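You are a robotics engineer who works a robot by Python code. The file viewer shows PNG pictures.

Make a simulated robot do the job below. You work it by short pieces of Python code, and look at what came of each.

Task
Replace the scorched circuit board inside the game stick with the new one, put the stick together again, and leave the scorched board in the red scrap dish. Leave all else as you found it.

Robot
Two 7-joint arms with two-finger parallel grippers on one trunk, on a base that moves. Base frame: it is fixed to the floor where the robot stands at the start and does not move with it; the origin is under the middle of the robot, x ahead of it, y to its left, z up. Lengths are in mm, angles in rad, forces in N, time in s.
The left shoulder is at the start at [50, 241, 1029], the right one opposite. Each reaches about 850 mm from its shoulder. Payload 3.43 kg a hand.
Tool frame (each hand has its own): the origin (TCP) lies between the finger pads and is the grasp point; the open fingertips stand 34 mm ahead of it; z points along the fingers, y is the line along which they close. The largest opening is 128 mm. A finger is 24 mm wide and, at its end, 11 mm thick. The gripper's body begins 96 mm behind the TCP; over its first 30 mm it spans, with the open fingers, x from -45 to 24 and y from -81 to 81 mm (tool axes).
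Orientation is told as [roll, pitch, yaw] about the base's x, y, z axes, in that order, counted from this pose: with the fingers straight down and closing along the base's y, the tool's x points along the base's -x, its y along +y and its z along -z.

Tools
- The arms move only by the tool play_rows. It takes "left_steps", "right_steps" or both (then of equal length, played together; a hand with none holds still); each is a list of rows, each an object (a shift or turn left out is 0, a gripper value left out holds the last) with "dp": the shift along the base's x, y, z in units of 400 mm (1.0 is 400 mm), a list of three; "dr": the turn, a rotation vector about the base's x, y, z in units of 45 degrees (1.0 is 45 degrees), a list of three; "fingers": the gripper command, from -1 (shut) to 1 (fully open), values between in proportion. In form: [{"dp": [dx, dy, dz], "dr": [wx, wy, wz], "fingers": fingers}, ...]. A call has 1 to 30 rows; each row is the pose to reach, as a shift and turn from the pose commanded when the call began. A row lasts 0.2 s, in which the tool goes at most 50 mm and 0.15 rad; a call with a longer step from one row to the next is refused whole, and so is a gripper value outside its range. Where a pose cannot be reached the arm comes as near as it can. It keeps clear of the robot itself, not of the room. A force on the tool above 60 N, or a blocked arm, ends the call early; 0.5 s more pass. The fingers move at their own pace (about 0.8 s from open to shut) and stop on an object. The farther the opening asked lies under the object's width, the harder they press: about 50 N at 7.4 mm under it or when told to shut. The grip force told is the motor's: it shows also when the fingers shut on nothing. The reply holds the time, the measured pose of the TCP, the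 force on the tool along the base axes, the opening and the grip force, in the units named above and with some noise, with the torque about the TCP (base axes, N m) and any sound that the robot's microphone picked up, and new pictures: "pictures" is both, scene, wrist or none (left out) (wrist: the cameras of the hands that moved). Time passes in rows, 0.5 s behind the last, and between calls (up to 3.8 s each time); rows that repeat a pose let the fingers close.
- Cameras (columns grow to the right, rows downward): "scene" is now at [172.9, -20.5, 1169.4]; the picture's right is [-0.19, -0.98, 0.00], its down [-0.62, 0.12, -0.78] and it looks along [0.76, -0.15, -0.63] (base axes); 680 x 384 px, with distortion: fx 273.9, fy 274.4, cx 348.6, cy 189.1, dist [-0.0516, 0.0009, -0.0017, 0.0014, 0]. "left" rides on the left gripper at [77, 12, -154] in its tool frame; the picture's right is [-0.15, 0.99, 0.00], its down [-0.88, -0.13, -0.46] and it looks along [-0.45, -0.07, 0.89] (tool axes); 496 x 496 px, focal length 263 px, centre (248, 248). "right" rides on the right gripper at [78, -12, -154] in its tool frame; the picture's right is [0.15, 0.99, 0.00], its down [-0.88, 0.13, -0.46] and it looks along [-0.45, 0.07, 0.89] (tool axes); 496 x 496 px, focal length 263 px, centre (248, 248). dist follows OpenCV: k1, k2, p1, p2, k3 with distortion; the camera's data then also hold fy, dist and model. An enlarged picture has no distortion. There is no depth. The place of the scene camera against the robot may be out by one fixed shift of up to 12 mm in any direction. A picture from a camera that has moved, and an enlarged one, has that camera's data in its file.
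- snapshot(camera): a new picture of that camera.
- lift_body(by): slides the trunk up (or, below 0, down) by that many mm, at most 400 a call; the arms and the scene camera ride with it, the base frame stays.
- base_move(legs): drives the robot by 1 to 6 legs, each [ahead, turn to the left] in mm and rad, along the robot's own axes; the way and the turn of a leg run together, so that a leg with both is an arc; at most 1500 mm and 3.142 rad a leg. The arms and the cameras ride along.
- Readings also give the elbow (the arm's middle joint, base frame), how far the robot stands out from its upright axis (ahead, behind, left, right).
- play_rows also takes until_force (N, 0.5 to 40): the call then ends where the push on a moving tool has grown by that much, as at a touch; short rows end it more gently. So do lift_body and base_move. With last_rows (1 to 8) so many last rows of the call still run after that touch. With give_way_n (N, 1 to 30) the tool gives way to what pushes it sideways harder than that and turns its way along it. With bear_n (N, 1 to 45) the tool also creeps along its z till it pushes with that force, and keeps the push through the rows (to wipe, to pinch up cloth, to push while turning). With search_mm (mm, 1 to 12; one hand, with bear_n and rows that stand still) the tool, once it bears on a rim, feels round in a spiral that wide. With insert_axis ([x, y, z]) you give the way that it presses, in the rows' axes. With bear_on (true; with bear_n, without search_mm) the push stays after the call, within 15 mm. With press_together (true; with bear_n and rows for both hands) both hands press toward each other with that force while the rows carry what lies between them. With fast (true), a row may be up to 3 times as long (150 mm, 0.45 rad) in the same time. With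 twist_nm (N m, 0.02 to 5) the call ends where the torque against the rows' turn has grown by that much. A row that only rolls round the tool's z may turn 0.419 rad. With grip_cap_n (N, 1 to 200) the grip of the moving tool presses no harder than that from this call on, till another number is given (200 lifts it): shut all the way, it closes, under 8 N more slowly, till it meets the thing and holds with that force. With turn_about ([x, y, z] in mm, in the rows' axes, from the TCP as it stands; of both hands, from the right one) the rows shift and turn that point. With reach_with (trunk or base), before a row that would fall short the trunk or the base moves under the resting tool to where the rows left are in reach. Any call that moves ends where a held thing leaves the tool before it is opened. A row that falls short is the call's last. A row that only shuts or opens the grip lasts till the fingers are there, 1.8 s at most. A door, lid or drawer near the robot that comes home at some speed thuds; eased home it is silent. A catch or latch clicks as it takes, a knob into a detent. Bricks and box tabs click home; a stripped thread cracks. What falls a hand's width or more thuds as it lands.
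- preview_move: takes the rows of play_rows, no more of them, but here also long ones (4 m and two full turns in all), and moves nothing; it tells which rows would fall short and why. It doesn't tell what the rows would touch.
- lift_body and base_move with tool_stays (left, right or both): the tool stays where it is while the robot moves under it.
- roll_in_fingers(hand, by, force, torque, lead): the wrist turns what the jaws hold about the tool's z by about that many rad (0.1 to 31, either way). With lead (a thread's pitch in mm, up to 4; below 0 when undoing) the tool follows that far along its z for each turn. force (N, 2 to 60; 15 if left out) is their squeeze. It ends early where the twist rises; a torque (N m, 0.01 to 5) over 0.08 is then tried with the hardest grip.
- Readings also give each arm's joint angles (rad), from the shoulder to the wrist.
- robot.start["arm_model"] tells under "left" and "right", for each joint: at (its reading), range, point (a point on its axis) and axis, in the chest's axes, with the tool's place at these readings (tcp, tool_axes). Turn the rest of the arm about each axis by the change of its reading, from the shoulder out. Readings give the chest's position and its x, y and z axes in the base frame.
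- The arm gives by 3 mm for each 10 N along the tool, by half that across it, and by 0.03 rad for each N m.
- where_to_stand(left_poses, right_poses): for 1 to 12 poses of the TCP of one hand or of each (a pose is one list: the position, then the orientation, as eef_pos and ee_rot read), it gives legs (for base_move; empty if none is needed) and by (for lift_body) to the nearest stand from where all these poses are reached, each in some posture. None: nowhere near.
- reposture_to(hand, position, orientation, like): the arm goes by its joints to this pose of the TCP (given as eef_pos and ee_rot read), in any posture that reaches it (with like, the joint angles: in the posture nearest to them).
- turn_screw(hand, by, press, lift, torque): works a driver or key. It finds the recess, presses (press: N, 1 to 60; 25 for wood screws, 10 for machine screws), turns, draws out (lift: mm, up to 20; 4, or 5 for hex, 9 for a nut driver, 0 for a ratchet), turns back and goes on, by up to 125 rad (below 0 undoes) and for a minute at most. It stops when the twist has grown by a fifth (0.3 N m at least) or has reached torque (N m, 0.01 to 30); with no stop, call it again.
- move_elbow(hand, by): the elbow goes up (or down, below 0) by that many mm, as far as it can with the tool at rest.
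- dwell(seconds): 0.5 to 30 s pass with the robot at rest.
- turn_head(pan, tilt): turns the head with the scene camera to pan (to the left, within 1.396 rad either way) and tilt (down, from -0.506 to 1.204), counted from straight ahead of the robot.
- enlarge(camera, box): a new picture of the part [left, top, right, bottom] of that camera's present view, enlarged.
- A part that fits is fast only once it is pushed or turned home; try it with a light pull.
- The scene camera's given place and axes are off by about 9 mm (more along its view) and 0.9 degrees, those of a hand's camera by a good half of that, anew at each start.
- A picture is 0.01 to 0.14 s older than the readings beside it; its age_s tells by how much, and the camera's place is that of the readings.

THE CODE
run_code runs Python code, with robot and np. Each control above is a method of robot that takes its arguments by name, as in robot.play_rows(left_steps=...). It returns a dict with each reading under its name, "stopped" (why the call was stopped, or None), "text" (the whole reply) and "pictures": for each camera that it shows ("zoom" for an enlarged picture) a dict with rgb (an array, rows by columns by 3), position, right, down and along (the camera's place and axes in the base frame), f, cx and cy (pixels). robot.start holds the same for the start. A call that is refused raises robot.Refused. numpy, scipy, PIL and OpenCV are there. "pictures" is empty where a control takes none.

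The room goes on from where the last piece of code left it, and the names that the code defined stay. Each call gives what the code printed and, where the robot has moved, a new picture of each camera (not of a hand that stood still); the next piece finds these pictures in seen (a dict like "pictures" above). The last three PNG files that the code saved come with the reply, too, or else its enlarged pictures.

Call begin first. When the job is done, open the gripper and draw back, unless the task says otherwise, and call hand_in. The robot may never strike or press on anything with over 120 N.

Request:
begin()

```text
The code runs in /workdir/runs/start0.
time_s: 0.0
left_eef_pos: [494.3, 70.3, 953.6]
left_ee_rot: [0.001, 0.001, 0.001]
left_ft_force: [0.1, -0.3, 0.5]
left_moment: [0.02, 0.01, 0.02]
left_gripper_width: 127.8
left_grip_force: 0.1
left_joint angles: [1.655, 0.262, -1.159, 1.346, 1.555, -2.011, 1.098]
left_elbow: [351.4, 303.5, 1063.8]
right_eef_pos: [354.3, -261.1, 936.5]
right_ee_rot: [0.0, 0.002, 0.002]
right_ft_force: [0.9, -0.2, 0.1]
right_moment: [-0.01, -0.03, -0.03]
right_gripper_width: 128.1
right_grip_force: 0.0
right_joint angles: [1.581, 1.031, -1.059, 2.105, -1.283, 2.011, -2.002]
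right_elbow: [225.7, -500.1, 1040.1]
trunk travel left (down, up): [-200.0, 201.0]
robot x, y, heading: [1.0, 0.1, -0.001]
stands out: [540.0, 280.0, 375.0, 567.0]
chest position: [0.2, 0.1, 1028.1]
chest axes: [[1.0, 0.0, 0.0], [0.0, 1.0, 0.0], [0.0, 0.0, 1.0]]
head pan, tilt: [-0.195, 0.682]
at 0 s; pictures: scene, right, left
```

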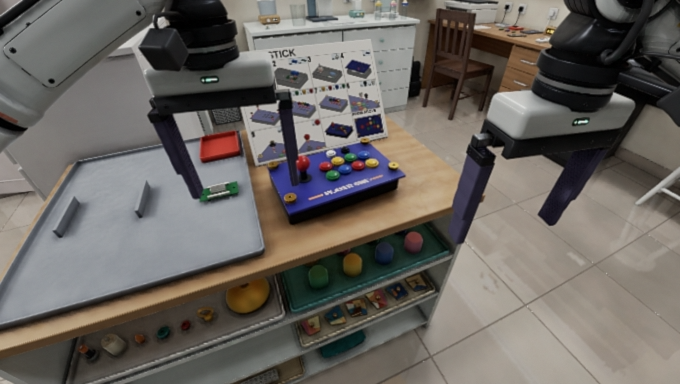

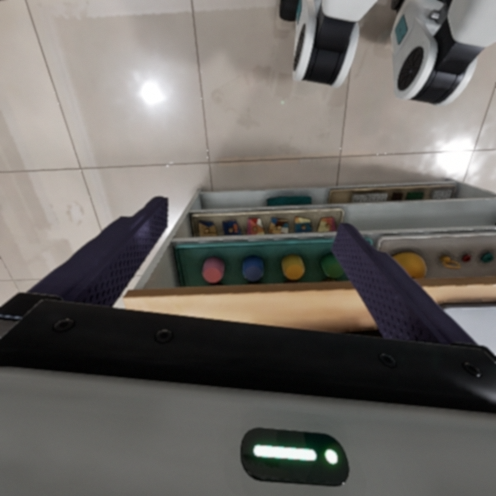

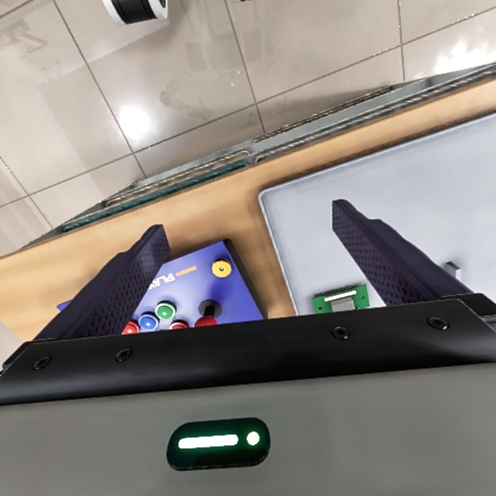

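```python
print(robot.start.keys())
print(robot.start['arm_model'])
from PIL import Image
def save(p,name):
    Image.fromarray(p['rgb']).save(name)
r=robot.enlarge(camera='scene',box=[240,30,400,170]); save(r['pictures']['zoom'],'a.png'); print(r['text'])
r=robot.enlarge(camera='scene',box=[255,130,415,230]); save(r['pictures']['zoom'],'b.png')
r=robot.enlarge(camera='scene',box=[30,110,270,270]); save(r['pictures']['zoom'],'c.png')
print({k:v for k,v in r['pictures']['zoom'].items() if k!='rgb'})
```

```text
dict_keys(['stopped', 'text', 'time_s', 'left_eef_pos', 'left_ee_rot', 'left_ft_force', 'left_moment', 'left_gripper_width', 'left_grip_force', 'left_joint angles', 'left_elbow', 'right_eef_pos', 'right_ee_rot', 'right_ft_force', 'right_moment', 'right_gripper_width', 'right_grip_force', 'right_joint angles', 'right_elbow', 'trunk travel left (down, up)', 'robot x, y, heading', 'stands out', 'chest position', 'chest axes', 'head pan, tilt', 'pictures', 'arm_model'])
{'left': {'at': [1.65405, 0.26128, -1.15942, 1.34635, 1.55544, -2.0101, 1.09816], 'range': [[-1.15192, 2.96706], [-0.40143, 2.56563], [-2.56563, 2.56563], [0.03491, 2.51327], [-2.86234, 2.86234], [-2.00713, 2.00713], [-3.00197, 3.00197]], 'point': [[50.0, 176.7, 0.0], [50.0, 241.1, 0.0], [139.5, 265.2, 7.5], [352.5, 303.5, 33.3], [409.9, 235.1, 73.8], [493.9, 70.8, 160.7], [493.9, 70.7, 105.7]], 'axis': [[0.0, -1.0, 0.0], [-0.0832, 0.0, 0.9965], [-0.9627, -0.2583, -0.0804], [0.1792, -0.3863, -0.9048], [-0.4119, 0.8057, -0.4256], [-0.8906, -0.4548, 0.0009], [0.0006, 0.0007, 1.0]], 'slides': [False, False, False, False, False, False, False], 'tcp': [493.8, 70.6, -75.3], 'tool_axes': [[-1.0, 0.0006, 0.0006], [0.0006, 1.0, -0.0007], [-0.0006, -0.0007, -1.0]]}, 'right': {'at': [1.5804, 1.03062, -1.05941, 2.10399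, -1.28334, 2.00992, -2.00224], 'range': [[-1.15192, 2.96706], [-0.40143, 2.56563], [-2.56563, 2.56563], [0.03491, 2.51327], [-2.86234, 2.86234], [-2.00713, 2.00713], [-3.00197, 3.00197]], 'point': [[50.0, -176.8, 0.0], [50.0, -241.2, 0.0], [97.8, -320.9, 0.5], [224.3, -498.0, 11.5], [277.0, -429.3, 57.4], [354.3, -261.6, 144.1], [354.3, -261.6, 89.1]], 'axis': [[0.0, -1.0, 0.0], [0.0096, 0.0, -1.0], [0.5142, -0.8576, 0.0049], [-0.4281, -0.2517, 0.868], [0.3786, 0.8222, 0.4251], [-0.9083, 0.4183, 0.0], [0.0, -0.0001, -1.0]], 'slides': [False, False, False, False, False, False, False], 'tcp': [354.3, -261.6, -91.9], 'tool_axes': [[-1.0, 0.0001, 0.0], [0.0001, 1.0, -0.0001], [0.0, -0.0001, -1.0]]}}
2.68 times; it has an f, cx and cy of its own
{'position': array([ 172.9,  -20.5, 1169.4]), 'right': array([-0.1949, -0.9808,  0.    ]), 'down': array([-0.6184,  0.1229, -0.7762]), 'along': array([ 0.7613, -0.1512, -0.6305]), 'f': 600.0, 'cx': 812.0, 'cy': 187.9, 'age_s': 0.029}
at 0 s; pictures: a.png, b.png, c.png
```

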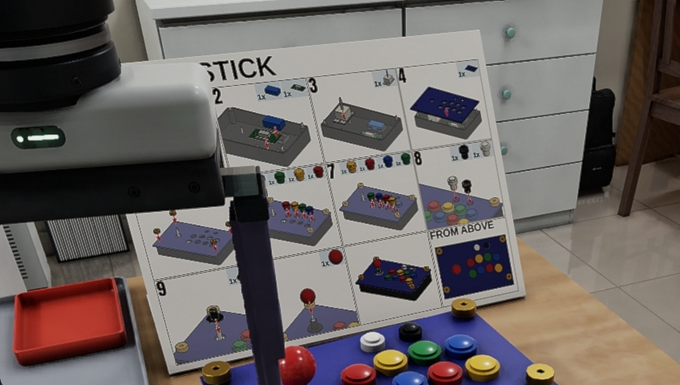

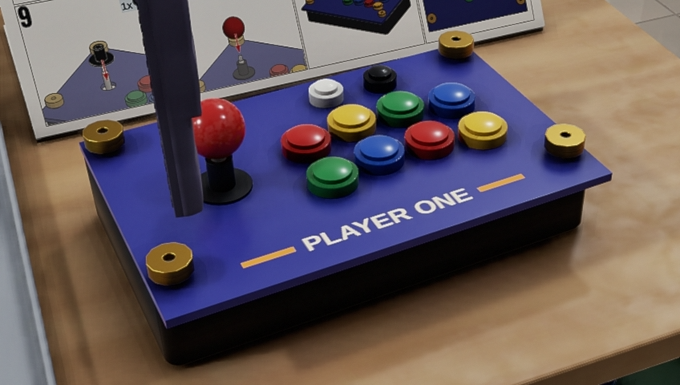

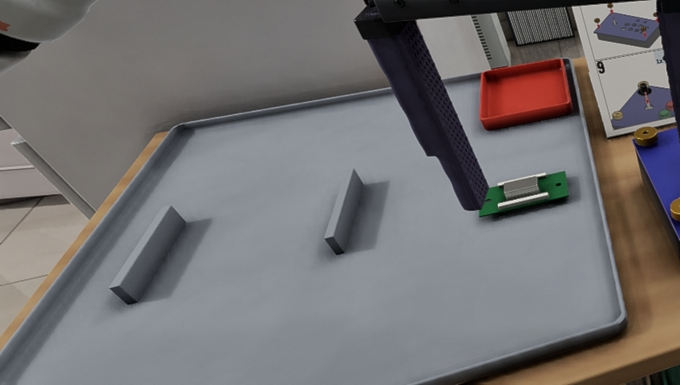

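```python
import cv2, math
from scipy.spatial.transform import Rotation as Rot
R0=np.diag([-1.,1.,-1.])
S={'last':robot.start}
def Rof(rpy): return Rot.from_euler('xyz',rpy).as_matrix()@R0
def rpyof(R): return Rot.from_matrix(R@R0.T).as_euler('xyz')
def upd(r):
    if 'left_eef_pos' in r: S['last']=r
    return r
def pos(h): return np.array(S['last'][h+'_eef_pos'],float)
def rot(h): return Rof(S['last'][h+'_ee_rot'])
def st(r=None,hs=('left','right')):
    r=r or S['last']
    for h in hs:
        print(h,'p',r[h+'_eef_pos'],'rpy',r[h+'_ee_rot'],'F',r[h+'_ft_force'],'M',r[h+'_moment'],'w',r[h+'_gripper_width'],'g',r[h+'_grip_force'])
    extra=[l for l in r['text'].split('\n') if not any(l.startswith(k) for k in ('left_','right_','trunk travel','robot x','stands out','chest ','head pan','time_s'))]
    print('t',r['time_s'],'stopped',r['stopped'],extra)
def fing(w): return float(np.clip(w/64.-1,-1,1))
def mkrows(dp,rv,step=45.,astep=0.14,w=None,minn=1):
    dp=np.array(dp,float); rv=np.array(rv,float)
    n=max(minn,int(np.ceil(np.linalg.norm(dp)/step)),int(np.ceil(np.linalg.norm(rv)/astep)))
    rows=[]
    for i in range(1,n+1):
        row={'dp':list(dp*i/n/400),'dr':list(rv*i/n/(np.pi/4))}
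        if w is not None: row['fingers']=fing(w)
        rows.append(row)
    return rows
def rel(h,dp=(0,0,0),rv=(0,0,0),step=45.,astep=0.14,w=None,hold=0,**kw):
    rows=mkrows(dp,rv,step,astep,w)
    rows+= [rows[-1]]*hold
    if len(rows)>30: raise Exception('too many rows %d'%len(rows))
    return upd(robot.play_rows(**{h+'_steps':rows},**kw))
def goto(h,p=None,R=None,**kw):
    dp=np.zeros(3) if p is None else np.array(p,float)-pos(h)
    rv=np.zeros(3) if R is None else Rot.from_matrix(R@rot(h).T).as_rotvec()
    return rel(h,dp,rv,**kw)
r=rel('left',[-60,230,80]); st()
r=robot.enlarge(camera='scene',box=[235,35,395,170]); save(r['pictures']['zoom'],'a.png'); print(r['pictures']['zoom']['rgb'].shape)
```

```text
left p [430.6, 300.2, 1033.2] rpy [-0.001, 0.001, -0.001] F [-0.8, 0.3, 0.3] M [0.01, -0.01, 0.03] w 127.8 g 0.1
right p [354.3, -261.4, 936.7] rpy [0.0, 0.002, 0.002] F [0.0, -0.4, 0.4] M [-0.04, -0.05, -0.04] w 128.1 g 0.1
t 1.8 stopped None ["left joints allow a turn about the tool's z of: [3.665, -2.443]"]
(385, 680, 3)
at 2 s; pictures: scene, left, a.png
```

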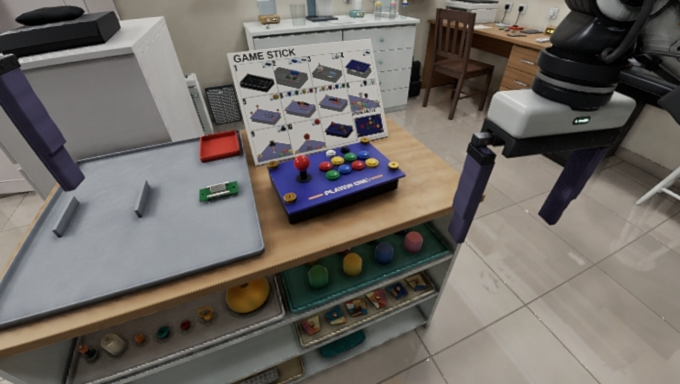

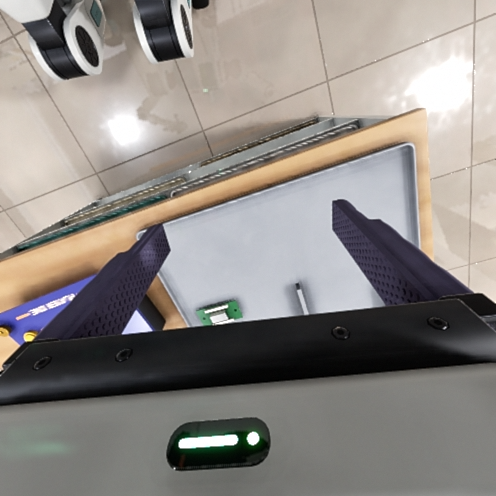

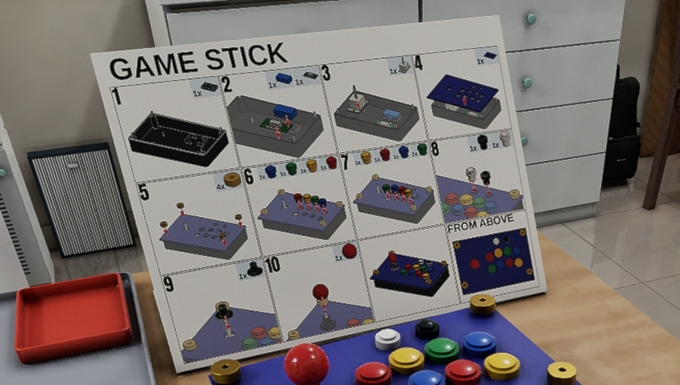

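```python
def zoom(cam,box,name=None,scale=None):
    r=robot.enlarge(camera=cam,box=[int(round(b)) for b in box]); p=r['pictures']['zoom']
    if name:
        im=Image.fromarray(p['rgb'])
        if scale: im=im.resize((int(im.width*scale),int(im.height*scale)),Image.LANCZOS)
        im.save(name)
    return p
zoom('scene',[232,57,312,102],'a.png',1.5)
zoom('scene',[305,50,385,95],'b.png',1.5)
zoom('scene',[238,92,318,137],'c.png',1.5)
```

```text
at 2 s; pictures: a.png, b.png, c.png
```

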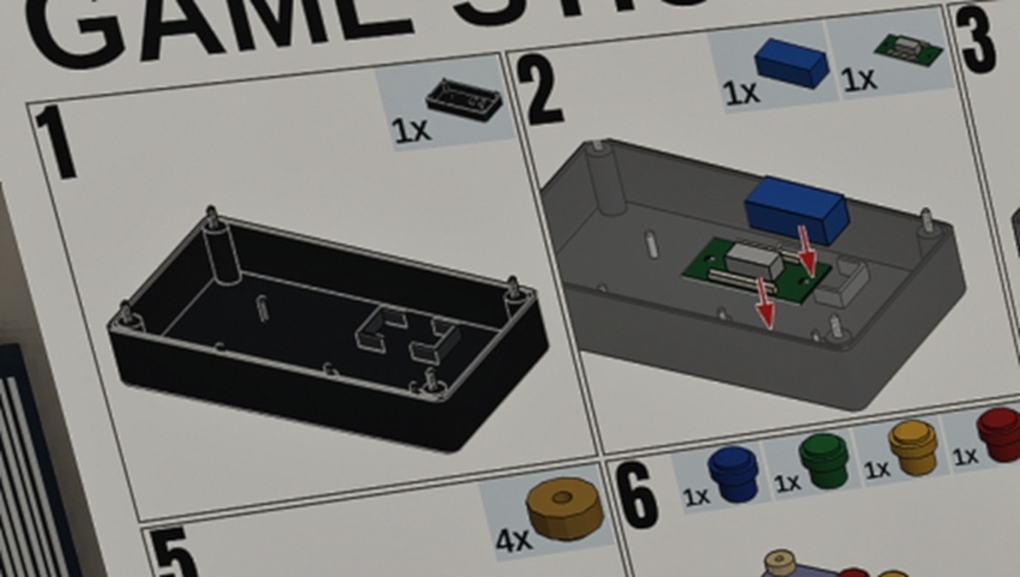

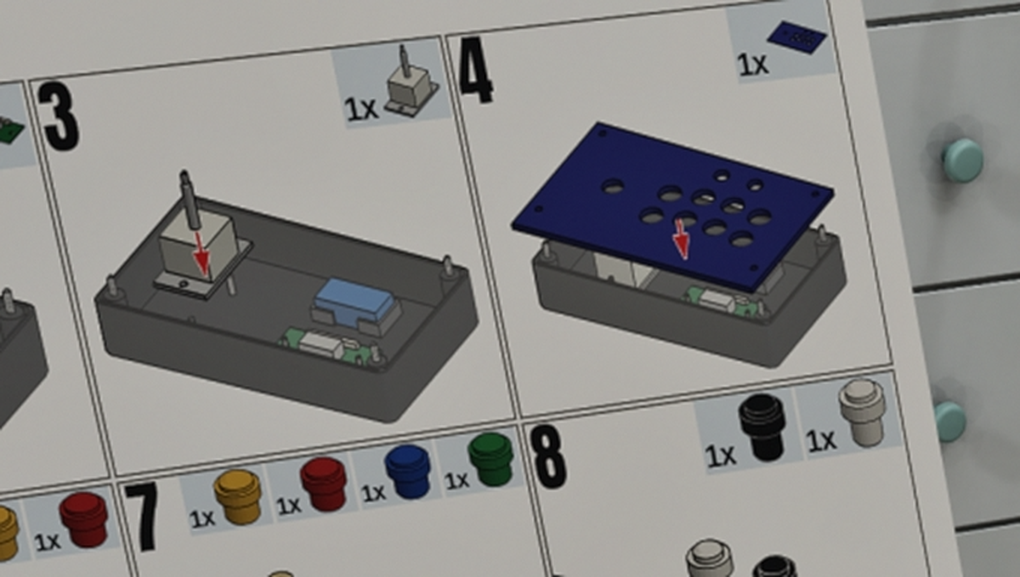

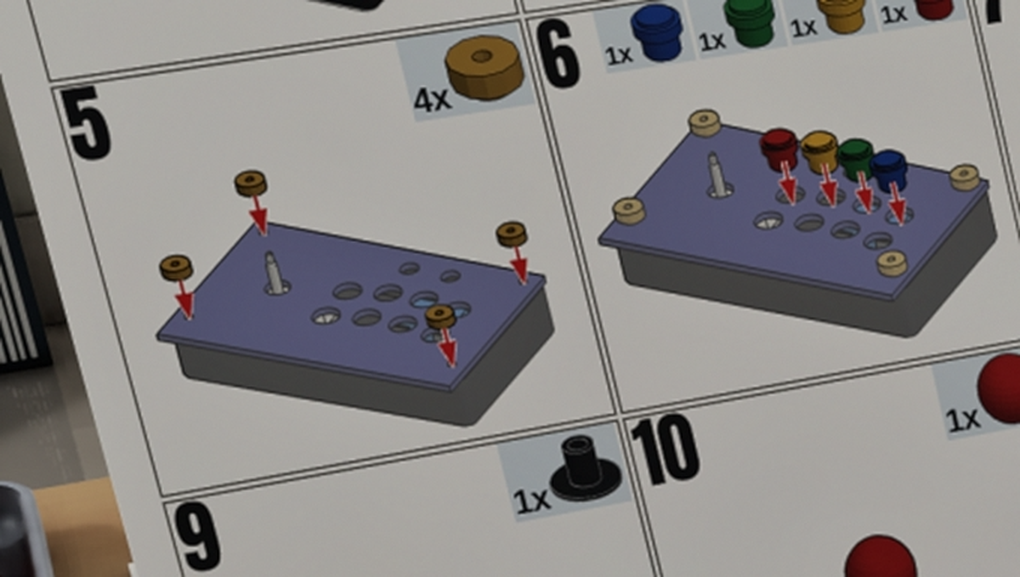

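```python
zoom('scene',[310,80,390,125],'a.png',1.5)
zoom('scene',[245,122,325,167],'b.png',1.5)
zoom('scene',[315,108,395,153],'c.png',1.5)
```

```text
at 2 s; pictures: a.png, b.png, c.png
```

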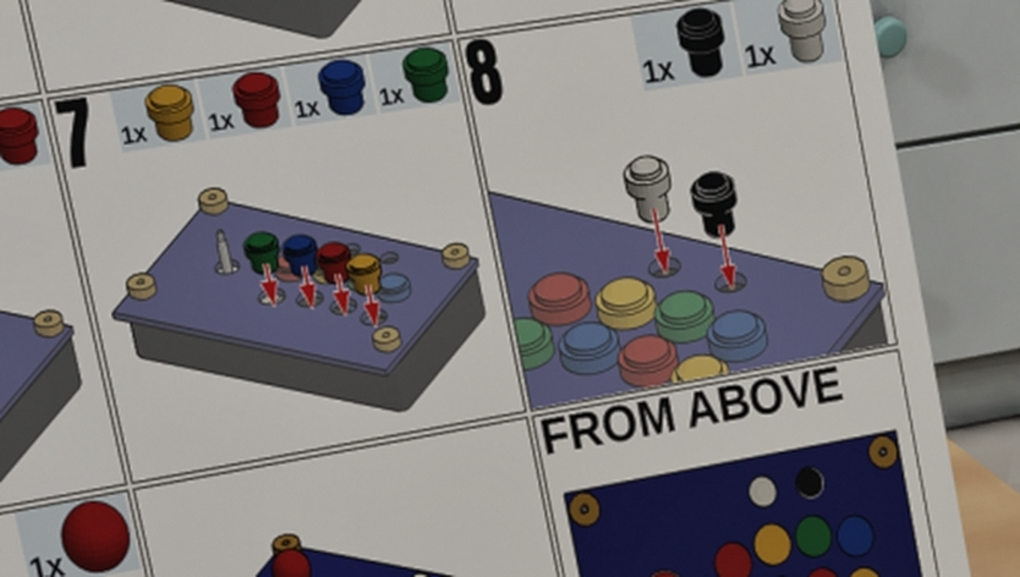

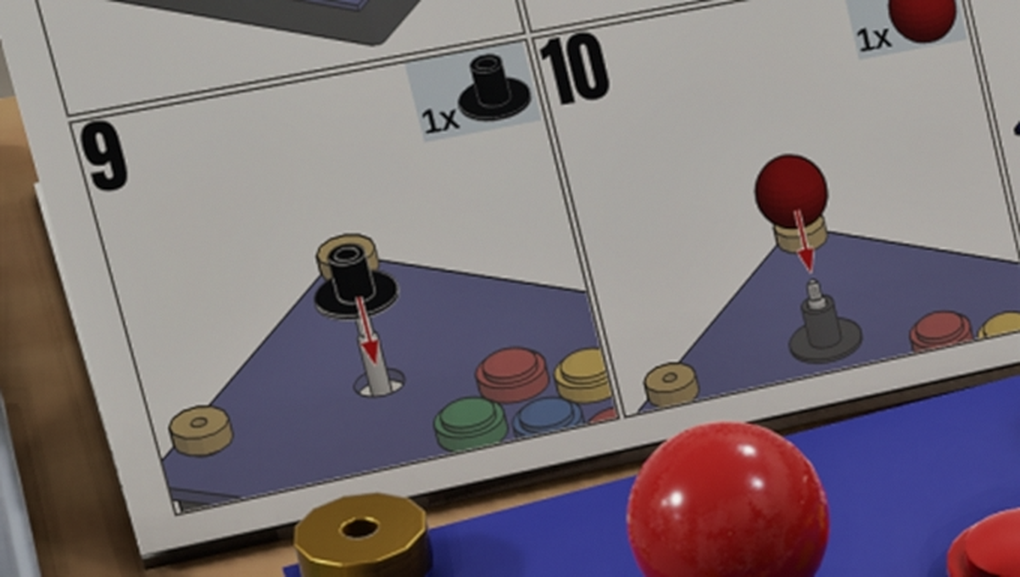

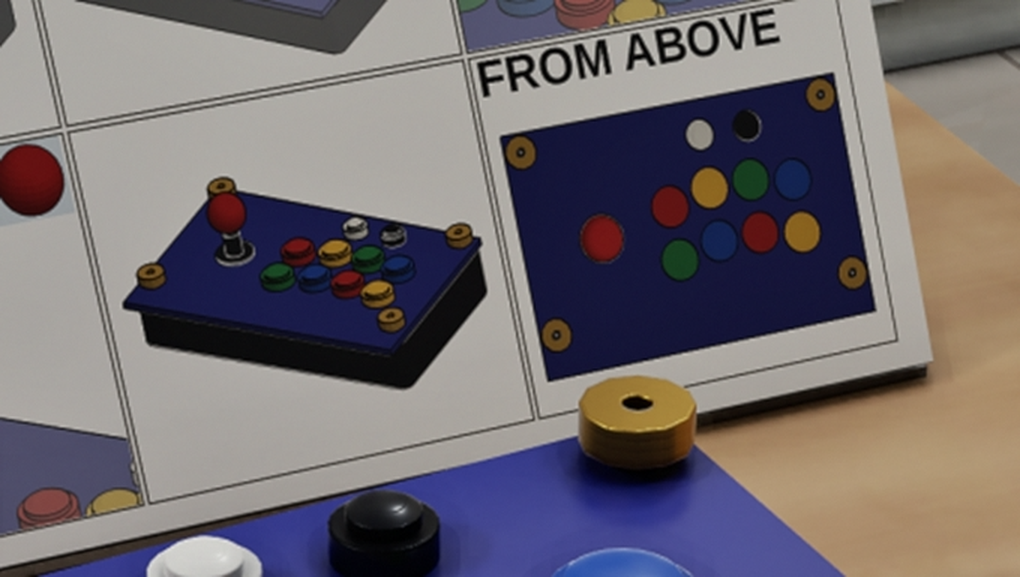

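```python
import time
def ray(p,u,v):
    if 'dist' in p:
        K=np.array([[p['f'],0,p['cx']],[0,p.get('fy',p['f']),p['cy']],[0,0,1]])
        x,y=cv2.undistortPoints(np.array([[[u,v]]],float),K,np.array(p['dist'],float))[0,0]
    else:
        x=(u-p['cx'])/p['f']; y=(v-p['cy'])/p['f']
    d=np.array(p['along'])+x*np.array(p['right'])+y*np.array(p['down'])
    return np.array(p['position'],float),d/np.linalg.norm(d)
def tri(rays):
    A=np.zeros((3,3));b=np.zeros(3)
    for o,d in rays:
        M=np.eye(3)-np.outer(d,d);A+=M;b+=M@o
    x=np.linalg.solve(A,b)
    return x,[round(float(np.linalg.norm(np.cross(x-o,d))),2) for o,d in rays]
def onz(p,u,v,z):
    o,d=ray(p,u,v); return o+d*(z-o[2])/d[2]
np.set_printoptions(precision=2,suppress=True)
sc=robot.start['pictures']['scene']; l0=robot.start['pictures']['left']
print({k:v for k,v in sc.items() if k!='rgb'})
print({k:v for k,v in l0.items() if k!='rgb'})
print(tri([ray(sc,290,197),ray(l0,222,268)]))
print(tri([ray(sc,262,253),ray(l0,261,192)]))
l1=seen['left']
print(tri([ray(sc,262,253),ray(l0,261,192)]))
print(tri([ray(sc,219,191),ray(l0,343,304),ray(l1,219,316)]))
```

```text
{'position': array([ 172.9,  -20.5, 1169.4]), 'right': array([-0.19, -0.98,  0.  ]), 'down': array([-0.62,  0.12, -0.78]), 'along': array([ 0.76, -0.15, -0.63]), 'f': 273.9, 'cx': 348.6, 'cy': 189.1, 'fy': 274.4, 'dist': array([-0.05,  0.  , -0.  ,  0.  ,  0.  ]), 'model': 'radial', 'age_s': 0.029}
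{'position': array([ 416.7,   82.6, 1107.2]), 'right': array([ 0.15,  0.99, -0.  ]), 'down': array([ 0.88, -0.13,  0.45]), 'along': array([ 0.45, -0.07, -0.89]), 'f': 263.4, 'cx': 248.0, 'cy': 248.0, 'age_s': 0.049}
(array([589.19,  17.86, 818.89]), [5.86, 5.86])
(array([513.72,  80.69, 757.88]), [4.97, 4.97])
(array([513.72,  80.69, 757.88]), [4.97, 4.97])
(array([723.  , 192.48, 756.12]), [5.37, 5.27, 0.12])
at 2 s; pictures: none, as the robot has not moved
```

```python
sc=seen['scene']
for n,(u,v,z) in dict(edgeL=(3,349,750),edgeM=(250,273,750),edgeR=(452,207,750),cornerR=(484,196,750),backR=(392,120,750),trayFR=(263,254,757),trayBR=(245,131,757),trayBL=(78,162,757),dish=(220,147,765),board=(219,191,756),rail1a=(139,211,770),rail1b=(148,182,770),rail2a=(58,233,770),rail2b=(75,198,770),nutFL=(290,197,815),nutBL=(272,165,815),nutFR=(393,165,815),nutBR=(365,141,815),pFL=(289,215,803),pFR=(406,176,803),sheetBL=(256,167,750),sheetBR=(388,138,750)).items():
    print(n,onz(sc,u,v,z))
```

```text
edgeL [399.67 473.58 750.  ]
edgeM [480.47  97.22 750.  ]
edgeR [ 569.69 -337.22  750.  ]
cornerR [ 589.55 -431.14  750.  ]
backR [1026.52 -346.19  750.  ]
trayFR [513.22  74.17 757.  ]
trayBR [1030.01  154.37  757.  ]
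trayBL [942.87 628.06 757.  ]
dish [924.5  214.33 765.  ]
board [724.16 187.09 756.  ]
rail1a [668.08 344.9  770.  ]
rail1b [776.56 363.28 770.  ]
rail2a [628.81 496.   770.  ]
rail2b [745.33 522.6  770.  ]
nutFL [597.98  13.43 815.  ]
nutBL [720.41  50.9  815.  ]
nutFR [ 665.7  -222.52  815.  ]
nutBR [ 786.43 -186.2   815.  ]
pFL [559.72  18.19 803.  ]
pFR [ 634.69 -244.15  803.  ]
sheetBL [819.94 106.88 750.  ]
sheetBR [ 903.8  -292.34  750.  ]
at 2 s; pictures: none, as the robot has not moved
```

```python
r0=robot.start['pictures']['right']
for z in (0,80):
    print(onz(l1,70,80,z),onz(l1,170,58,z),onz(r0,320,84,z),onz(r0,435,103,z))
r=upd(robot.turn_head(pan=0.0,tilt=1.2)); save(r['pictures']['scene'],'a.png')
print(r['text'])
```

```text
[ 140.63 -346.1     0.  ] [130.98  51.28   0.  ] [146.36 -33.59   0.  ] [142.23 396.14   0.  ]
[ 154.97 -301.81   80.  ] [145.98  68.79  80.  ] [155.86 -51.13  80.  ] [152.03 347.12  80.  ]
time_s: 3.1
left_eef_pos: [431.1, 299.9, 1032.8]
left_ee_rot: [0.001, 0.001, 0.001]
left_ft_force: [-0.9, 1.2, 1.3]
left_moment: [-0.02, 0.02, 0.01]
left_gripper_width: 127.8
left_grip_force: 0.1
left_joint angles: [2.307, 0.899, -1.815, 1.597, 2.039, -1.897, 0.717]
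left_elbow: [208.5, 470.2, 1163.3]
right_eef_pos: [354.3, -261.1, 936.5]
right_ee_rot: [0.0, 0.002, 0.002]
right_ft_force: [-0.5, -0.3, 0.0]
right_moment: [0.01, 0.01, 0.0]
right_gripper_width: 128.1
right_grip_force: 0.1
right_joint angles: [1.583, 1.03, -1.059, 2.103, -1.281, 2.012, -2.002]
right_elbow: [223.5, -500.0, 1037.6]
trunk travel left (down, up): [-200.0, 201.0]
robot x, y, heading: [1.0, 0.1, -0.001]
stands out: [479.0, 280.0, 539.0, 567.0]
chest position: [0.0, 0.6, 1028.3]
chest axes: [[1.0, 0.0, 0.0], [0.0, 1.0, 0.0], [0.0, 0.0, 1.0]]
head pan, tilt: [0.0, 1.201]
at 3 s; pictures: scene, a.png
```

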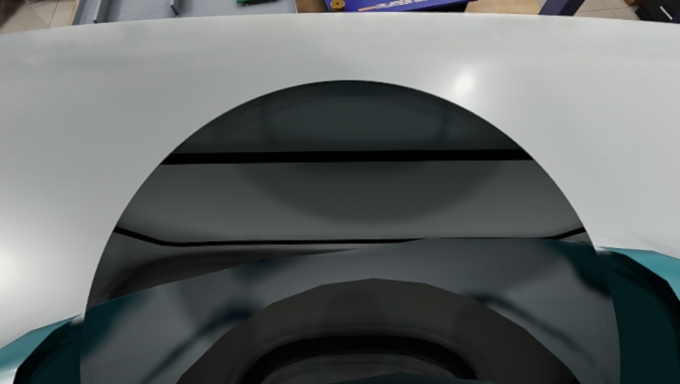

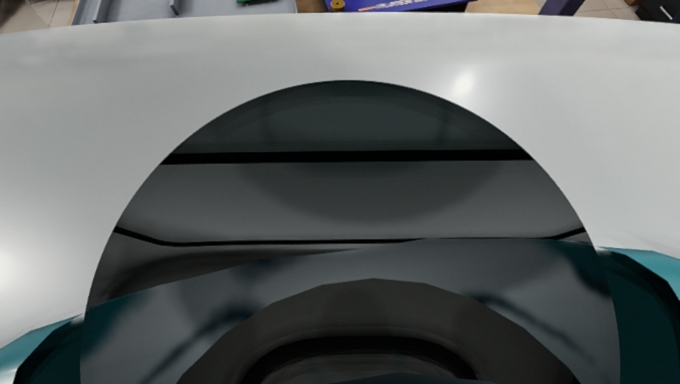

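```python
r=upd(robot.turn_head(pan=0.0,tilt=0.68))
print(tri([ray(l1,70,80),ray(r0,320,84)]),tri([ray(l1,170,58),ray(r0,435,103)]))
r=rel('right',[0,0,60],[0,0.5,0]); st()
```

```text
(array([ 203.51, -122.94,  403.05]), [9.27, 9.27]) (array([200.51, 141.92, 412.65]), [7.7, 7.7])
left p [431.6, 300.9, 1031.8] rpy [0.001, 0.003, 0.001] F [-0.1, 0.2, -0.3] M [-0.03, -0.03, 0.02] w 127.8 g 0.0
right p [354.4, -262.2, 998.5] rpy [0.007, 0.501, 0.002] F [-0.5, 0.3, 0.6] M [0.01, -0.01, -0.01] w 128.1 g 0.1
t 5.8 stopped None ["right joints allow a turn about the tool's z of: [5.585, -0.698]"]
at 6 s; pictures: scene, right
```

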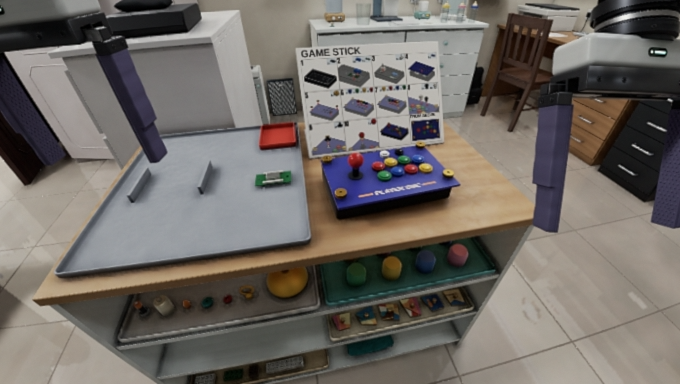

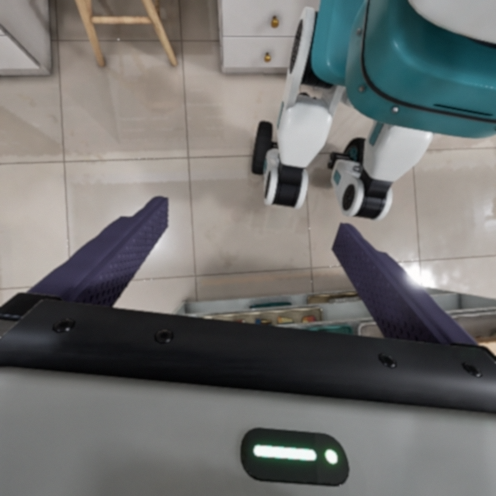

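```python
r=goto('right',[354,-261,1030],Rof([0,0,0]))
U=np.array([np.cos(.207),np.sin(.207)]);V=np.array([-np.sin(.207),np.cos(.207)])
tgt=190*U-110*V
a=math.atan2(tgt[1],tgt[0]); d=np.linalg.norm(tgt); print(tgt,a,d)
r=upd(robot.base_move(legs=[[0,a],[d,0],[0,0.207-a]])); print(r['text'])
```

```text
[208.55 -68.6 ] -0.3177957716501073 219.5449840010015
time_s: 11.2
left_eef_pos: [569.9, 310.7, 1033.7]
left_ee_rot: [-0.001, 0.001, 0.207]
left_ft_force: [-0.3, -0.1, -0.5]
left_moment: [-0.02, -0.01, -0.01]
left_gripper_width: 127.8
left_grip_force: 0.0
left_joint angles: [2.3, 0.902, -1.805, 1.6, 2.035, -1.899, 0.723]
left_elbow: [317.4, 433.0, 1162.1]
right_eef_pos: [609.3, -252.1, 1027.5]
right_ee_rot: [-0.006, 0.0, 0.208]
right_ft_force: [0.7, -0.6, 0.0]
right_moment: [-0.02, 0.01, -0.03]
right_gripper_width: 128.1
right_grip_force: 0.0
right_joint angles: [2.487, 0.96, -1.888, 1.916, -0.942, 1.824, -2.19]
right_elbow: [480.4, -509.6, 1176.7]
trunk travel left (down, up): [-200.0, 201.0]
robot x, y, heading: [210.5, -69.4, 0.21]
stands out: [479.0, 280.0, 539.0, 553.0]
chest position: [211.3, -69.5, 1029.5]
chest axes: [[0.9785, 0.2062, 0.0], [-0.2062, 0.9785, 0.0003], [0.0001, -0.0003, 1.0]]
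head pan, tilt: [0.0, 0.681]
at 11 s; pictures: scene, right, left
```

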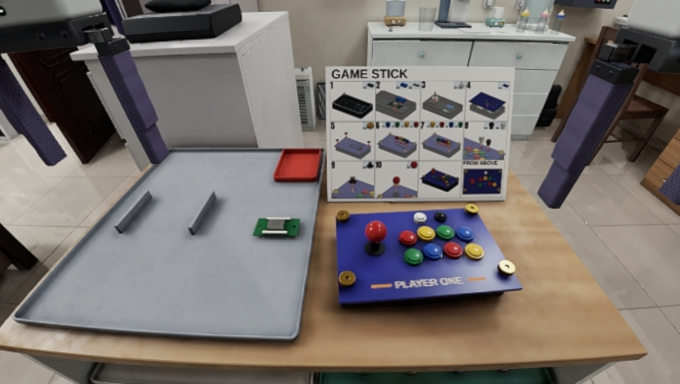

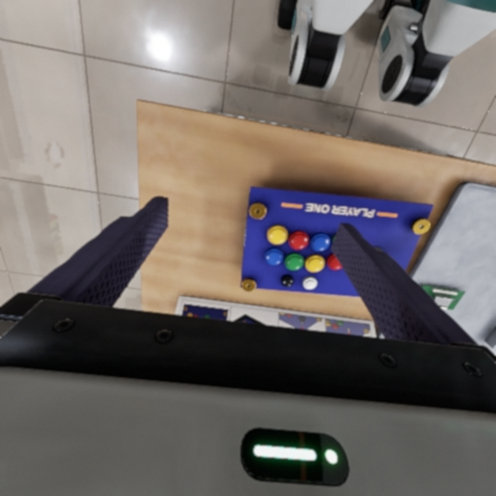

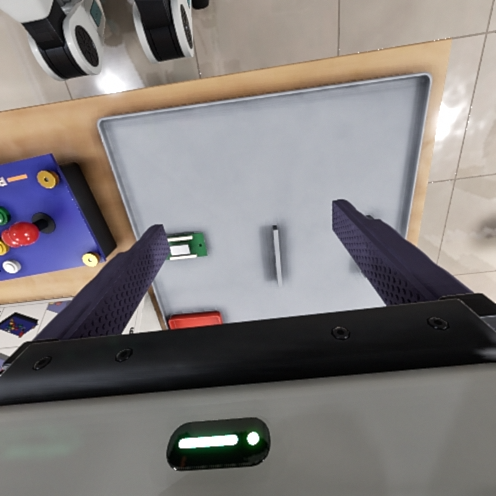

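```python
def proj(p,X):
    d=np.array(X,float)-p['position']
    z=d@p['along']
    return np.array([p['cx']+p['f']*(d@p['right'])/z,p['cy']+p['f']*(d@p['down'])/z])
def move(h,p=None,R=None,step=45.,astep=0.14,**kw):
    # split long moves
    for k in range(5):
        dp=np.zeros(3) if p is None else np.array(p,float)-pos(h)
        rv=np.zeros(3) if R is None else Rot.from_matrix(R@rot(h).T).as_rotvec()
        n=max(np.linalg.norm(dp)/step,np.linalg.norm(rv)/astep)
        if n<=28:
            return rel(h,dp,rv,step=step,astep=astep,**kw)
        r=rel(h,dp*27/n,rv*27/n,step=step,astep=astep,**kw)
        if r['stopped']: return r
def Y(yaw,pitch=0,roll=0): return Rof([roll,pitch,yaw])
VIEWS=[]
def view(h,boxes=None):
    r=upd(robot.dwell(seconds=0.5))
    s=robot.snapshot(camera=h)['pictures'][h]
    v={'h':h,'p':pos(h),'R':rot(h),'pic':s,'z':[]}
    for b in (boxes or []): v['z'].append(zoom(h,b))
    VIEWS.append(v); return v
r=move('right',[680,-100,950],Y(0.28)); st()
v=view('right',[[124,110,372,358]]); save(v['z'][0],'a.png'); print(v['z'][0]['rgb'].shape,{k:x for k,x in v['z'][0].items() if k!='rgb'})
print(v['R'].T@(v['pic']['position']-v['p']), v['R'].T@v['pic']['along'],v['R'].T@v['pic']['right'])
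```

```text
left p [569.6, 311.2, 1033.6] rpy [-0.001, 0.001, 0.209] F [0.7, 0.3, 0.0] M [0.0, -0.01, -0.01] w 127.8 g 0.1
right p [681.6, -101.8, 947.7] rpy [0.003, -0.004, 0.281] F [-0.6, 0.4, 0.6] M [0.0, -0.03, -0.01] w 128.1 g 0.0
t 12.8 stopped None ["right joints allow a turn about the tool's z of: [5.585, -0.873]"]
(496, 496, 3) {'position': array([ 609.5, -135.4, 1103.8]), 'right': array([-0.42,  0.91,  0.  ]), 'down': array([0.81, 0.37, 0.46]), 'along': array([ 0.42,  0.19, -0.89]), 'f': 526.7, 'cx': 248.0, 'cy': 276.0, 'age_s': 0.03}
[  77.94  -11.57 -156.26] [-0.45  0.07  0.89] [0.15 0.99 0.  ]
at 13 s; pictures: scene, right, a.png
```

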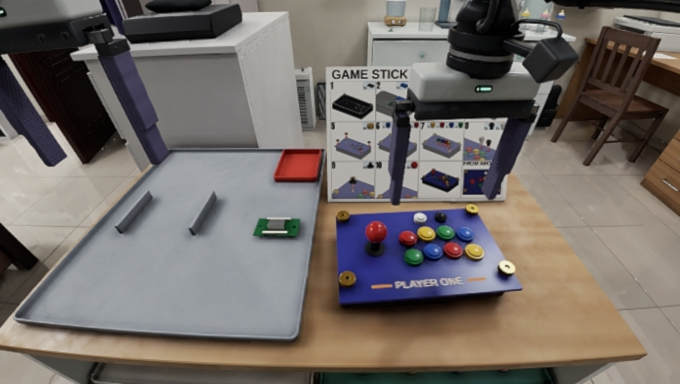

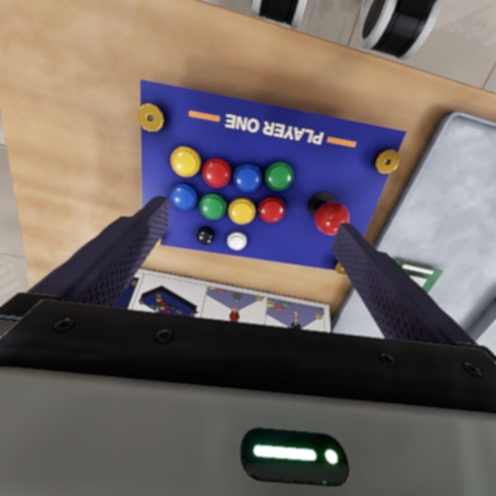

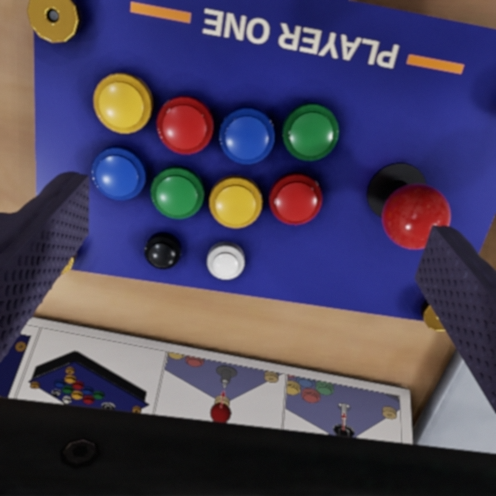

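```python
for i in range(8):
    r=upd(robot.dwell(seconds=0.5)); s=robot.snapshot(camera='right'); p=s['pictures']['right']
    print(r['time_s'],r['right_eef_pos'],r['right_ee_rot'],r['chest position'],r['robot x, y, heading'],p['position'],rot('right').T@(p['position']-pos('right')))
print(s.keys(), s['text'])
print(repr(p['along'].tolist()))
```

```text
13.8 [681.6, -102.0, 948.0] [0.004, -0.004, 0.281] [210.2, -70.5, 1030.6] [210.5, -69.4, 0.21] [ 609.4 -135.5 1103.8] [  78.03  -11.54 -156.16]
14.3 [681.6, -102.0, 948.0] [0.004, -0.004, 0.281] [210.2, -70.5, 1030.6] [210.5, -69.4, 0.21] [ 609.5 -135.5 1103.8] [  77.94  -11.57 -156.16]
14.8 [681.6, -102.0, 947.9] [0.004, -0.004, 0.281] [210.2, -70.5, 1030.6] [210.5, -69.4, 0.21] [ 609.5 -135.5 1103.8] [  77.94  -11.57 -156.26]
15.4 [681.6, -102.0, 947.9] [0.004, -0.004, 0.281] [210.2, -70.5, 1030.6] [210.5, -69.4, 0.21] [ 609.5 -135.5 1103.8] [  77.94  -11.57 -156.26]
15.9 [681.5, -102.0, 947.9] [0.004, -0.004, 0.281] [210.2, -70.5, 1030.6] [210.5, -69.4, 0.21] [ 609.5 -135.5 1103.8] [  77.84  -11.59 -156.26]
16.4 [681.5, -102.0, 947.9] [0.004, -0.004, 0.281] [210.2, -70.5, 1030.6] [210.5, -69.4, 0.21] [ 609.5 -135.5 1103.8] [  77.84  -11.59 -156.26]
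16.9 [681.6, -102.0, 947.9] [0.004, -0.004, 0.281] [210.2, -70.5, 1030.6] [210.5, -69.4, 0.21] [ 609.5 -135.5 1103.8] [  77.94  -11.57 -156.26]
17.4 [681.6, -102.0, 947.9] [0.004, -0.004, 0.281] [210.2, -70.5, 1030.6] [210.5, -69.4, 0.21] [ 609.5 -135.5 1103.8] [  77.94  -11.57 -156.26]
dict_keys(['stopped', 'text', 'taken', 'pictures']) taken
[0.4165, 0.1924, -0.8885]
at 17 s; pictures: scene
```

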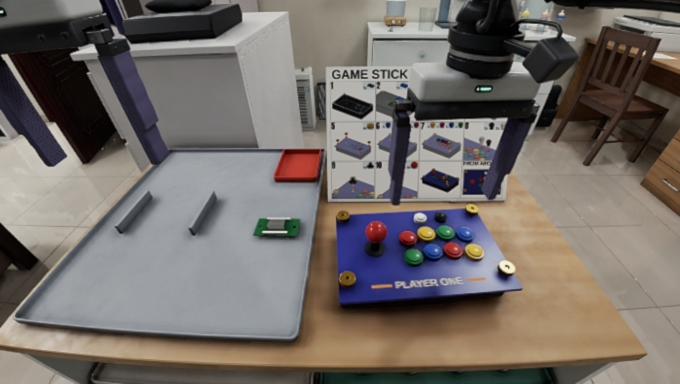

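```python
PSI=0.28
def sf(a,b,z=0,o=np.array([692.6,-86.,0])): # stick frame: a = away from robot, b = left
    return o+np.array([a*np.cos(PSI)-b*np.sin(PSI),a*np.sin(PSI)+b*np.cos(PSI),z])
def tiles(h):
    return [[x,y,x+166,y+166] for y in (0,160) for x in (0,165,330)]
VIEWS=[]
def cview(h,p,R):
    r=move(h,p,R)
    if r['stopped']: st()
    v=view(h,tiles(h))
    print(len(VIEWS)-1,v['p'],rpyof(v['R']),v['R'].T@(v['pic']['position']-v['p']),S['last']['chest position'],S['last'][h+'_joint angles'])
    return v
cview('right',sf(-20,0,945),Y(0.28))
cview('right',sf(-30,-70,935),Y(0.28))
cview('right',sf(-20,40,940),Y(0.1))
cview('right',sf(-30,0,1010),Y(0.28))
cview('right',sf(-40,-30,945),Y(-0.5))
cview('right',sf(-40,-30,945),Y(-1.3))
def sheet(vs,name,n=3):
    ims=[v['pic']['rgb'] for v in vs]
    while len(ims)%n: ims.append(ims[0]*0)
    Image.fromarray(np.vstack([np.hstack(ims[i:i+n]) for i in range(0,len(ims),n)])).save(name)
sheet(VIEWS,'a.png')
```

```text
0 [671.8 -91.6 945.1] [-0.01 -0.    0.28] [  77.91  -11.89 -156.71] [210.2, -70.5, 1030.6] [2.192, 0.482, -1.908, 1.653, -1.037, 1.517, -2.154]
1 [ 684.4 -161.5  936.6] [0.   0.01 0.28] [  78.68  -12.15 -154.97] [210.2, -70.5, 1030.2] [2.208, 0.681, -1.957, 1.74, -1.082, 1.539, -2.26]
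2 [662.7 -51.4 940.7] [ 0.   -0.01  0.1 ] [  78.26  -11.46 -155.7 ] [210.2, -70.5, 1030.7] [2.18, 0.375, -1.906, 1.609, -1.016, 1.473, -1.925]
3 [ 664.5  -94.1 1009.4] [-0.    0.    0.28] [  78.38  -11.4  -153.78] [210.7, -69.8, 1029.8] [2.272, 0.466, -1.84, 1.555, -0.955, 1.658, -2.187]
4 [ 660.4 -127.2  945.4] [ 0.   0.  -0.5] [  77.57  -10.95 -155.61] [211.5, -69.9, 1029.0] [2.318, 0.567, -2.044, 1.763, -0.969, 1.45, -1.422]
5 [ 663.7 -124.3  945.2] [ 0.   0.  -1.3] [  78.89  -13.09 -155.52] [211.5, -69.9, 1028.9] [2.403, 0.511, -2.166, 1.752, -0.885, 1.377, -0.682]
at 27 s; pictures: scene, right, a.png
```

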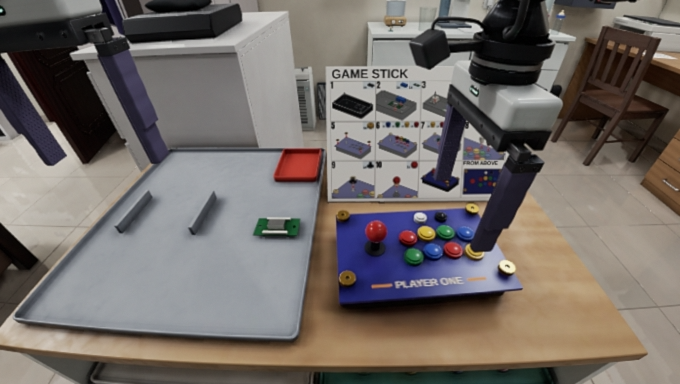

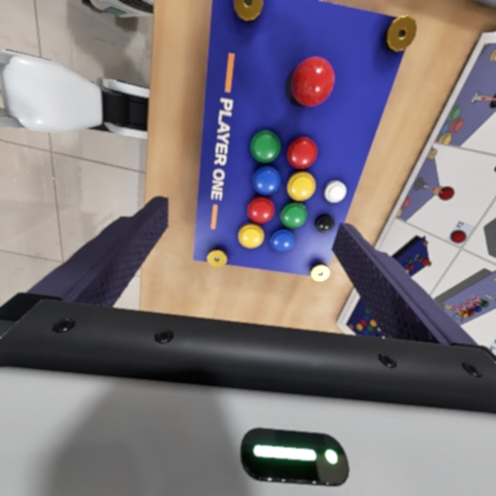

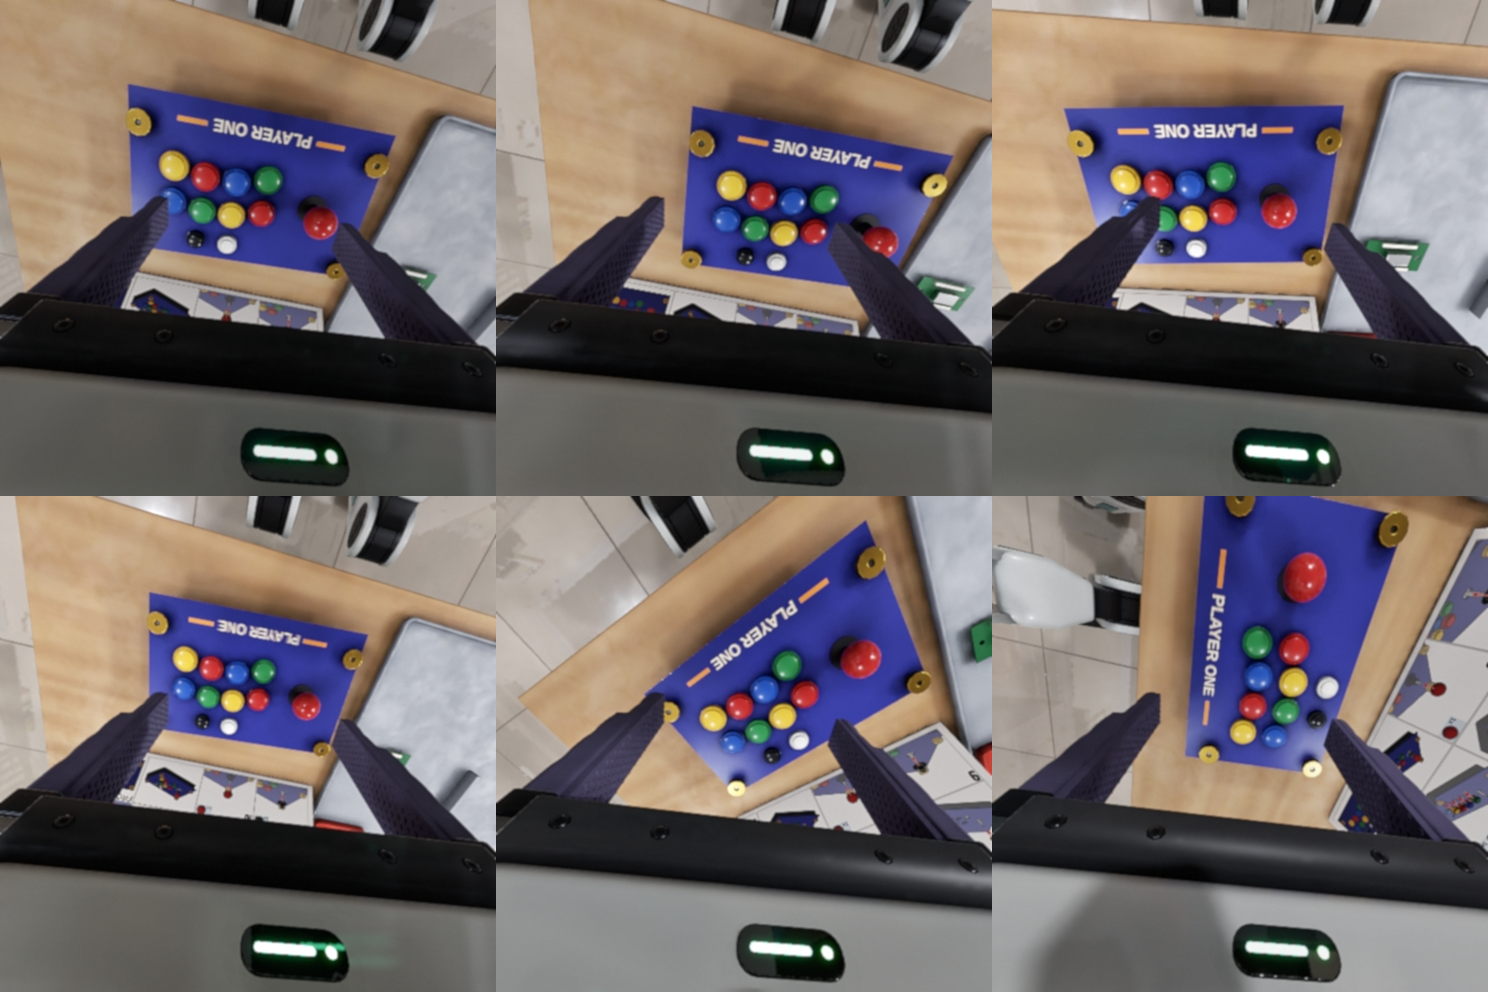

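```python
cview('right',sf(-40,0,950),Y(-2.1))
cview('right',sf(-50,0,950),Y(-2.86))
cview('right',sf(-50,-50,960),Y(-3.6))
K=3.0
def mosaic(v):
    p=v['pic']; W=int(496*K); H=int(326*K)
    out=cv2.resize(p['rgb'],(W,W),interpolation=cv2.INTER_CUBIC)[:H].copy()
    m=dict(p); m['f']=p['f']*K; m['cx']=p['cx']*K; m['cy']=p['cy']*K
    for z in v['z']:
        s=m['f']/z['f']
        # pixel-edge coordinates
        M=np.array([[s,0,m['cx']-s*z['cx']+0.5*s-0.5],[0,s,m['cy']-s*z['cy']+0.5*s-0.5]])
        w=cv2.warpAffine(z['rgb'],M,(W,H),flags=cv2.INTER_LINEAR,borderMode=cv2.BORDER_REPLICATE)
        k=cv2.warpAffine(np.ones(z['rgb'].shape[:2],np.uint8),M,(W,H),flags=cv2.INTER_NEAREST)>0
        out[k]=w[k]
    m['rgb']=out; return m
for v in VIEWS: v['m']=mosaic(v)
print([(z['f'],z['cx'],z['cy']) for z in VIEWS[0]['z']])
save(VIEWS[0]['m'],'a.png'); save(VIEWS[7]['m'],'b.png')
```

```text
6 [653.9 -97.  951. ] [ 0.  -0.  -2.1] [  78.39  -11.02 -155.61] [210.9, -70.9, 1028.1] [2.452, 0.4, -2.213, 1.716, -0.787, 1.33, 0.108]
7 [ 644.3 -100.   949.9] [-0.    0.   -2.86] [  77.43  -12.06 -155.35] [210.5, -71.0, 1029.7] [2.477, 0.415, -2.222, 1.768, -0.785, 1.306, 0.887]
8 [ 657.3 -148.7  959.6] [-0.    0.    2.69] [  76.56  -11.65 -156.24] [211.0, -71.0, 1028.1] [2.47, 0.574, -2.197, 1.789, -0.869, 1.407, 1.581]
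[(786.9, 741.0, 741.0), (786.9, 248.0, 741.0), (786.9, -245.0, 741.0), (786.9, 741.0, 262.9), (786.9, 248.0, 262.9), (786.9, -245.0, 262.9)]
at 33 s; pictures: scene, right, a.png, b.png
```

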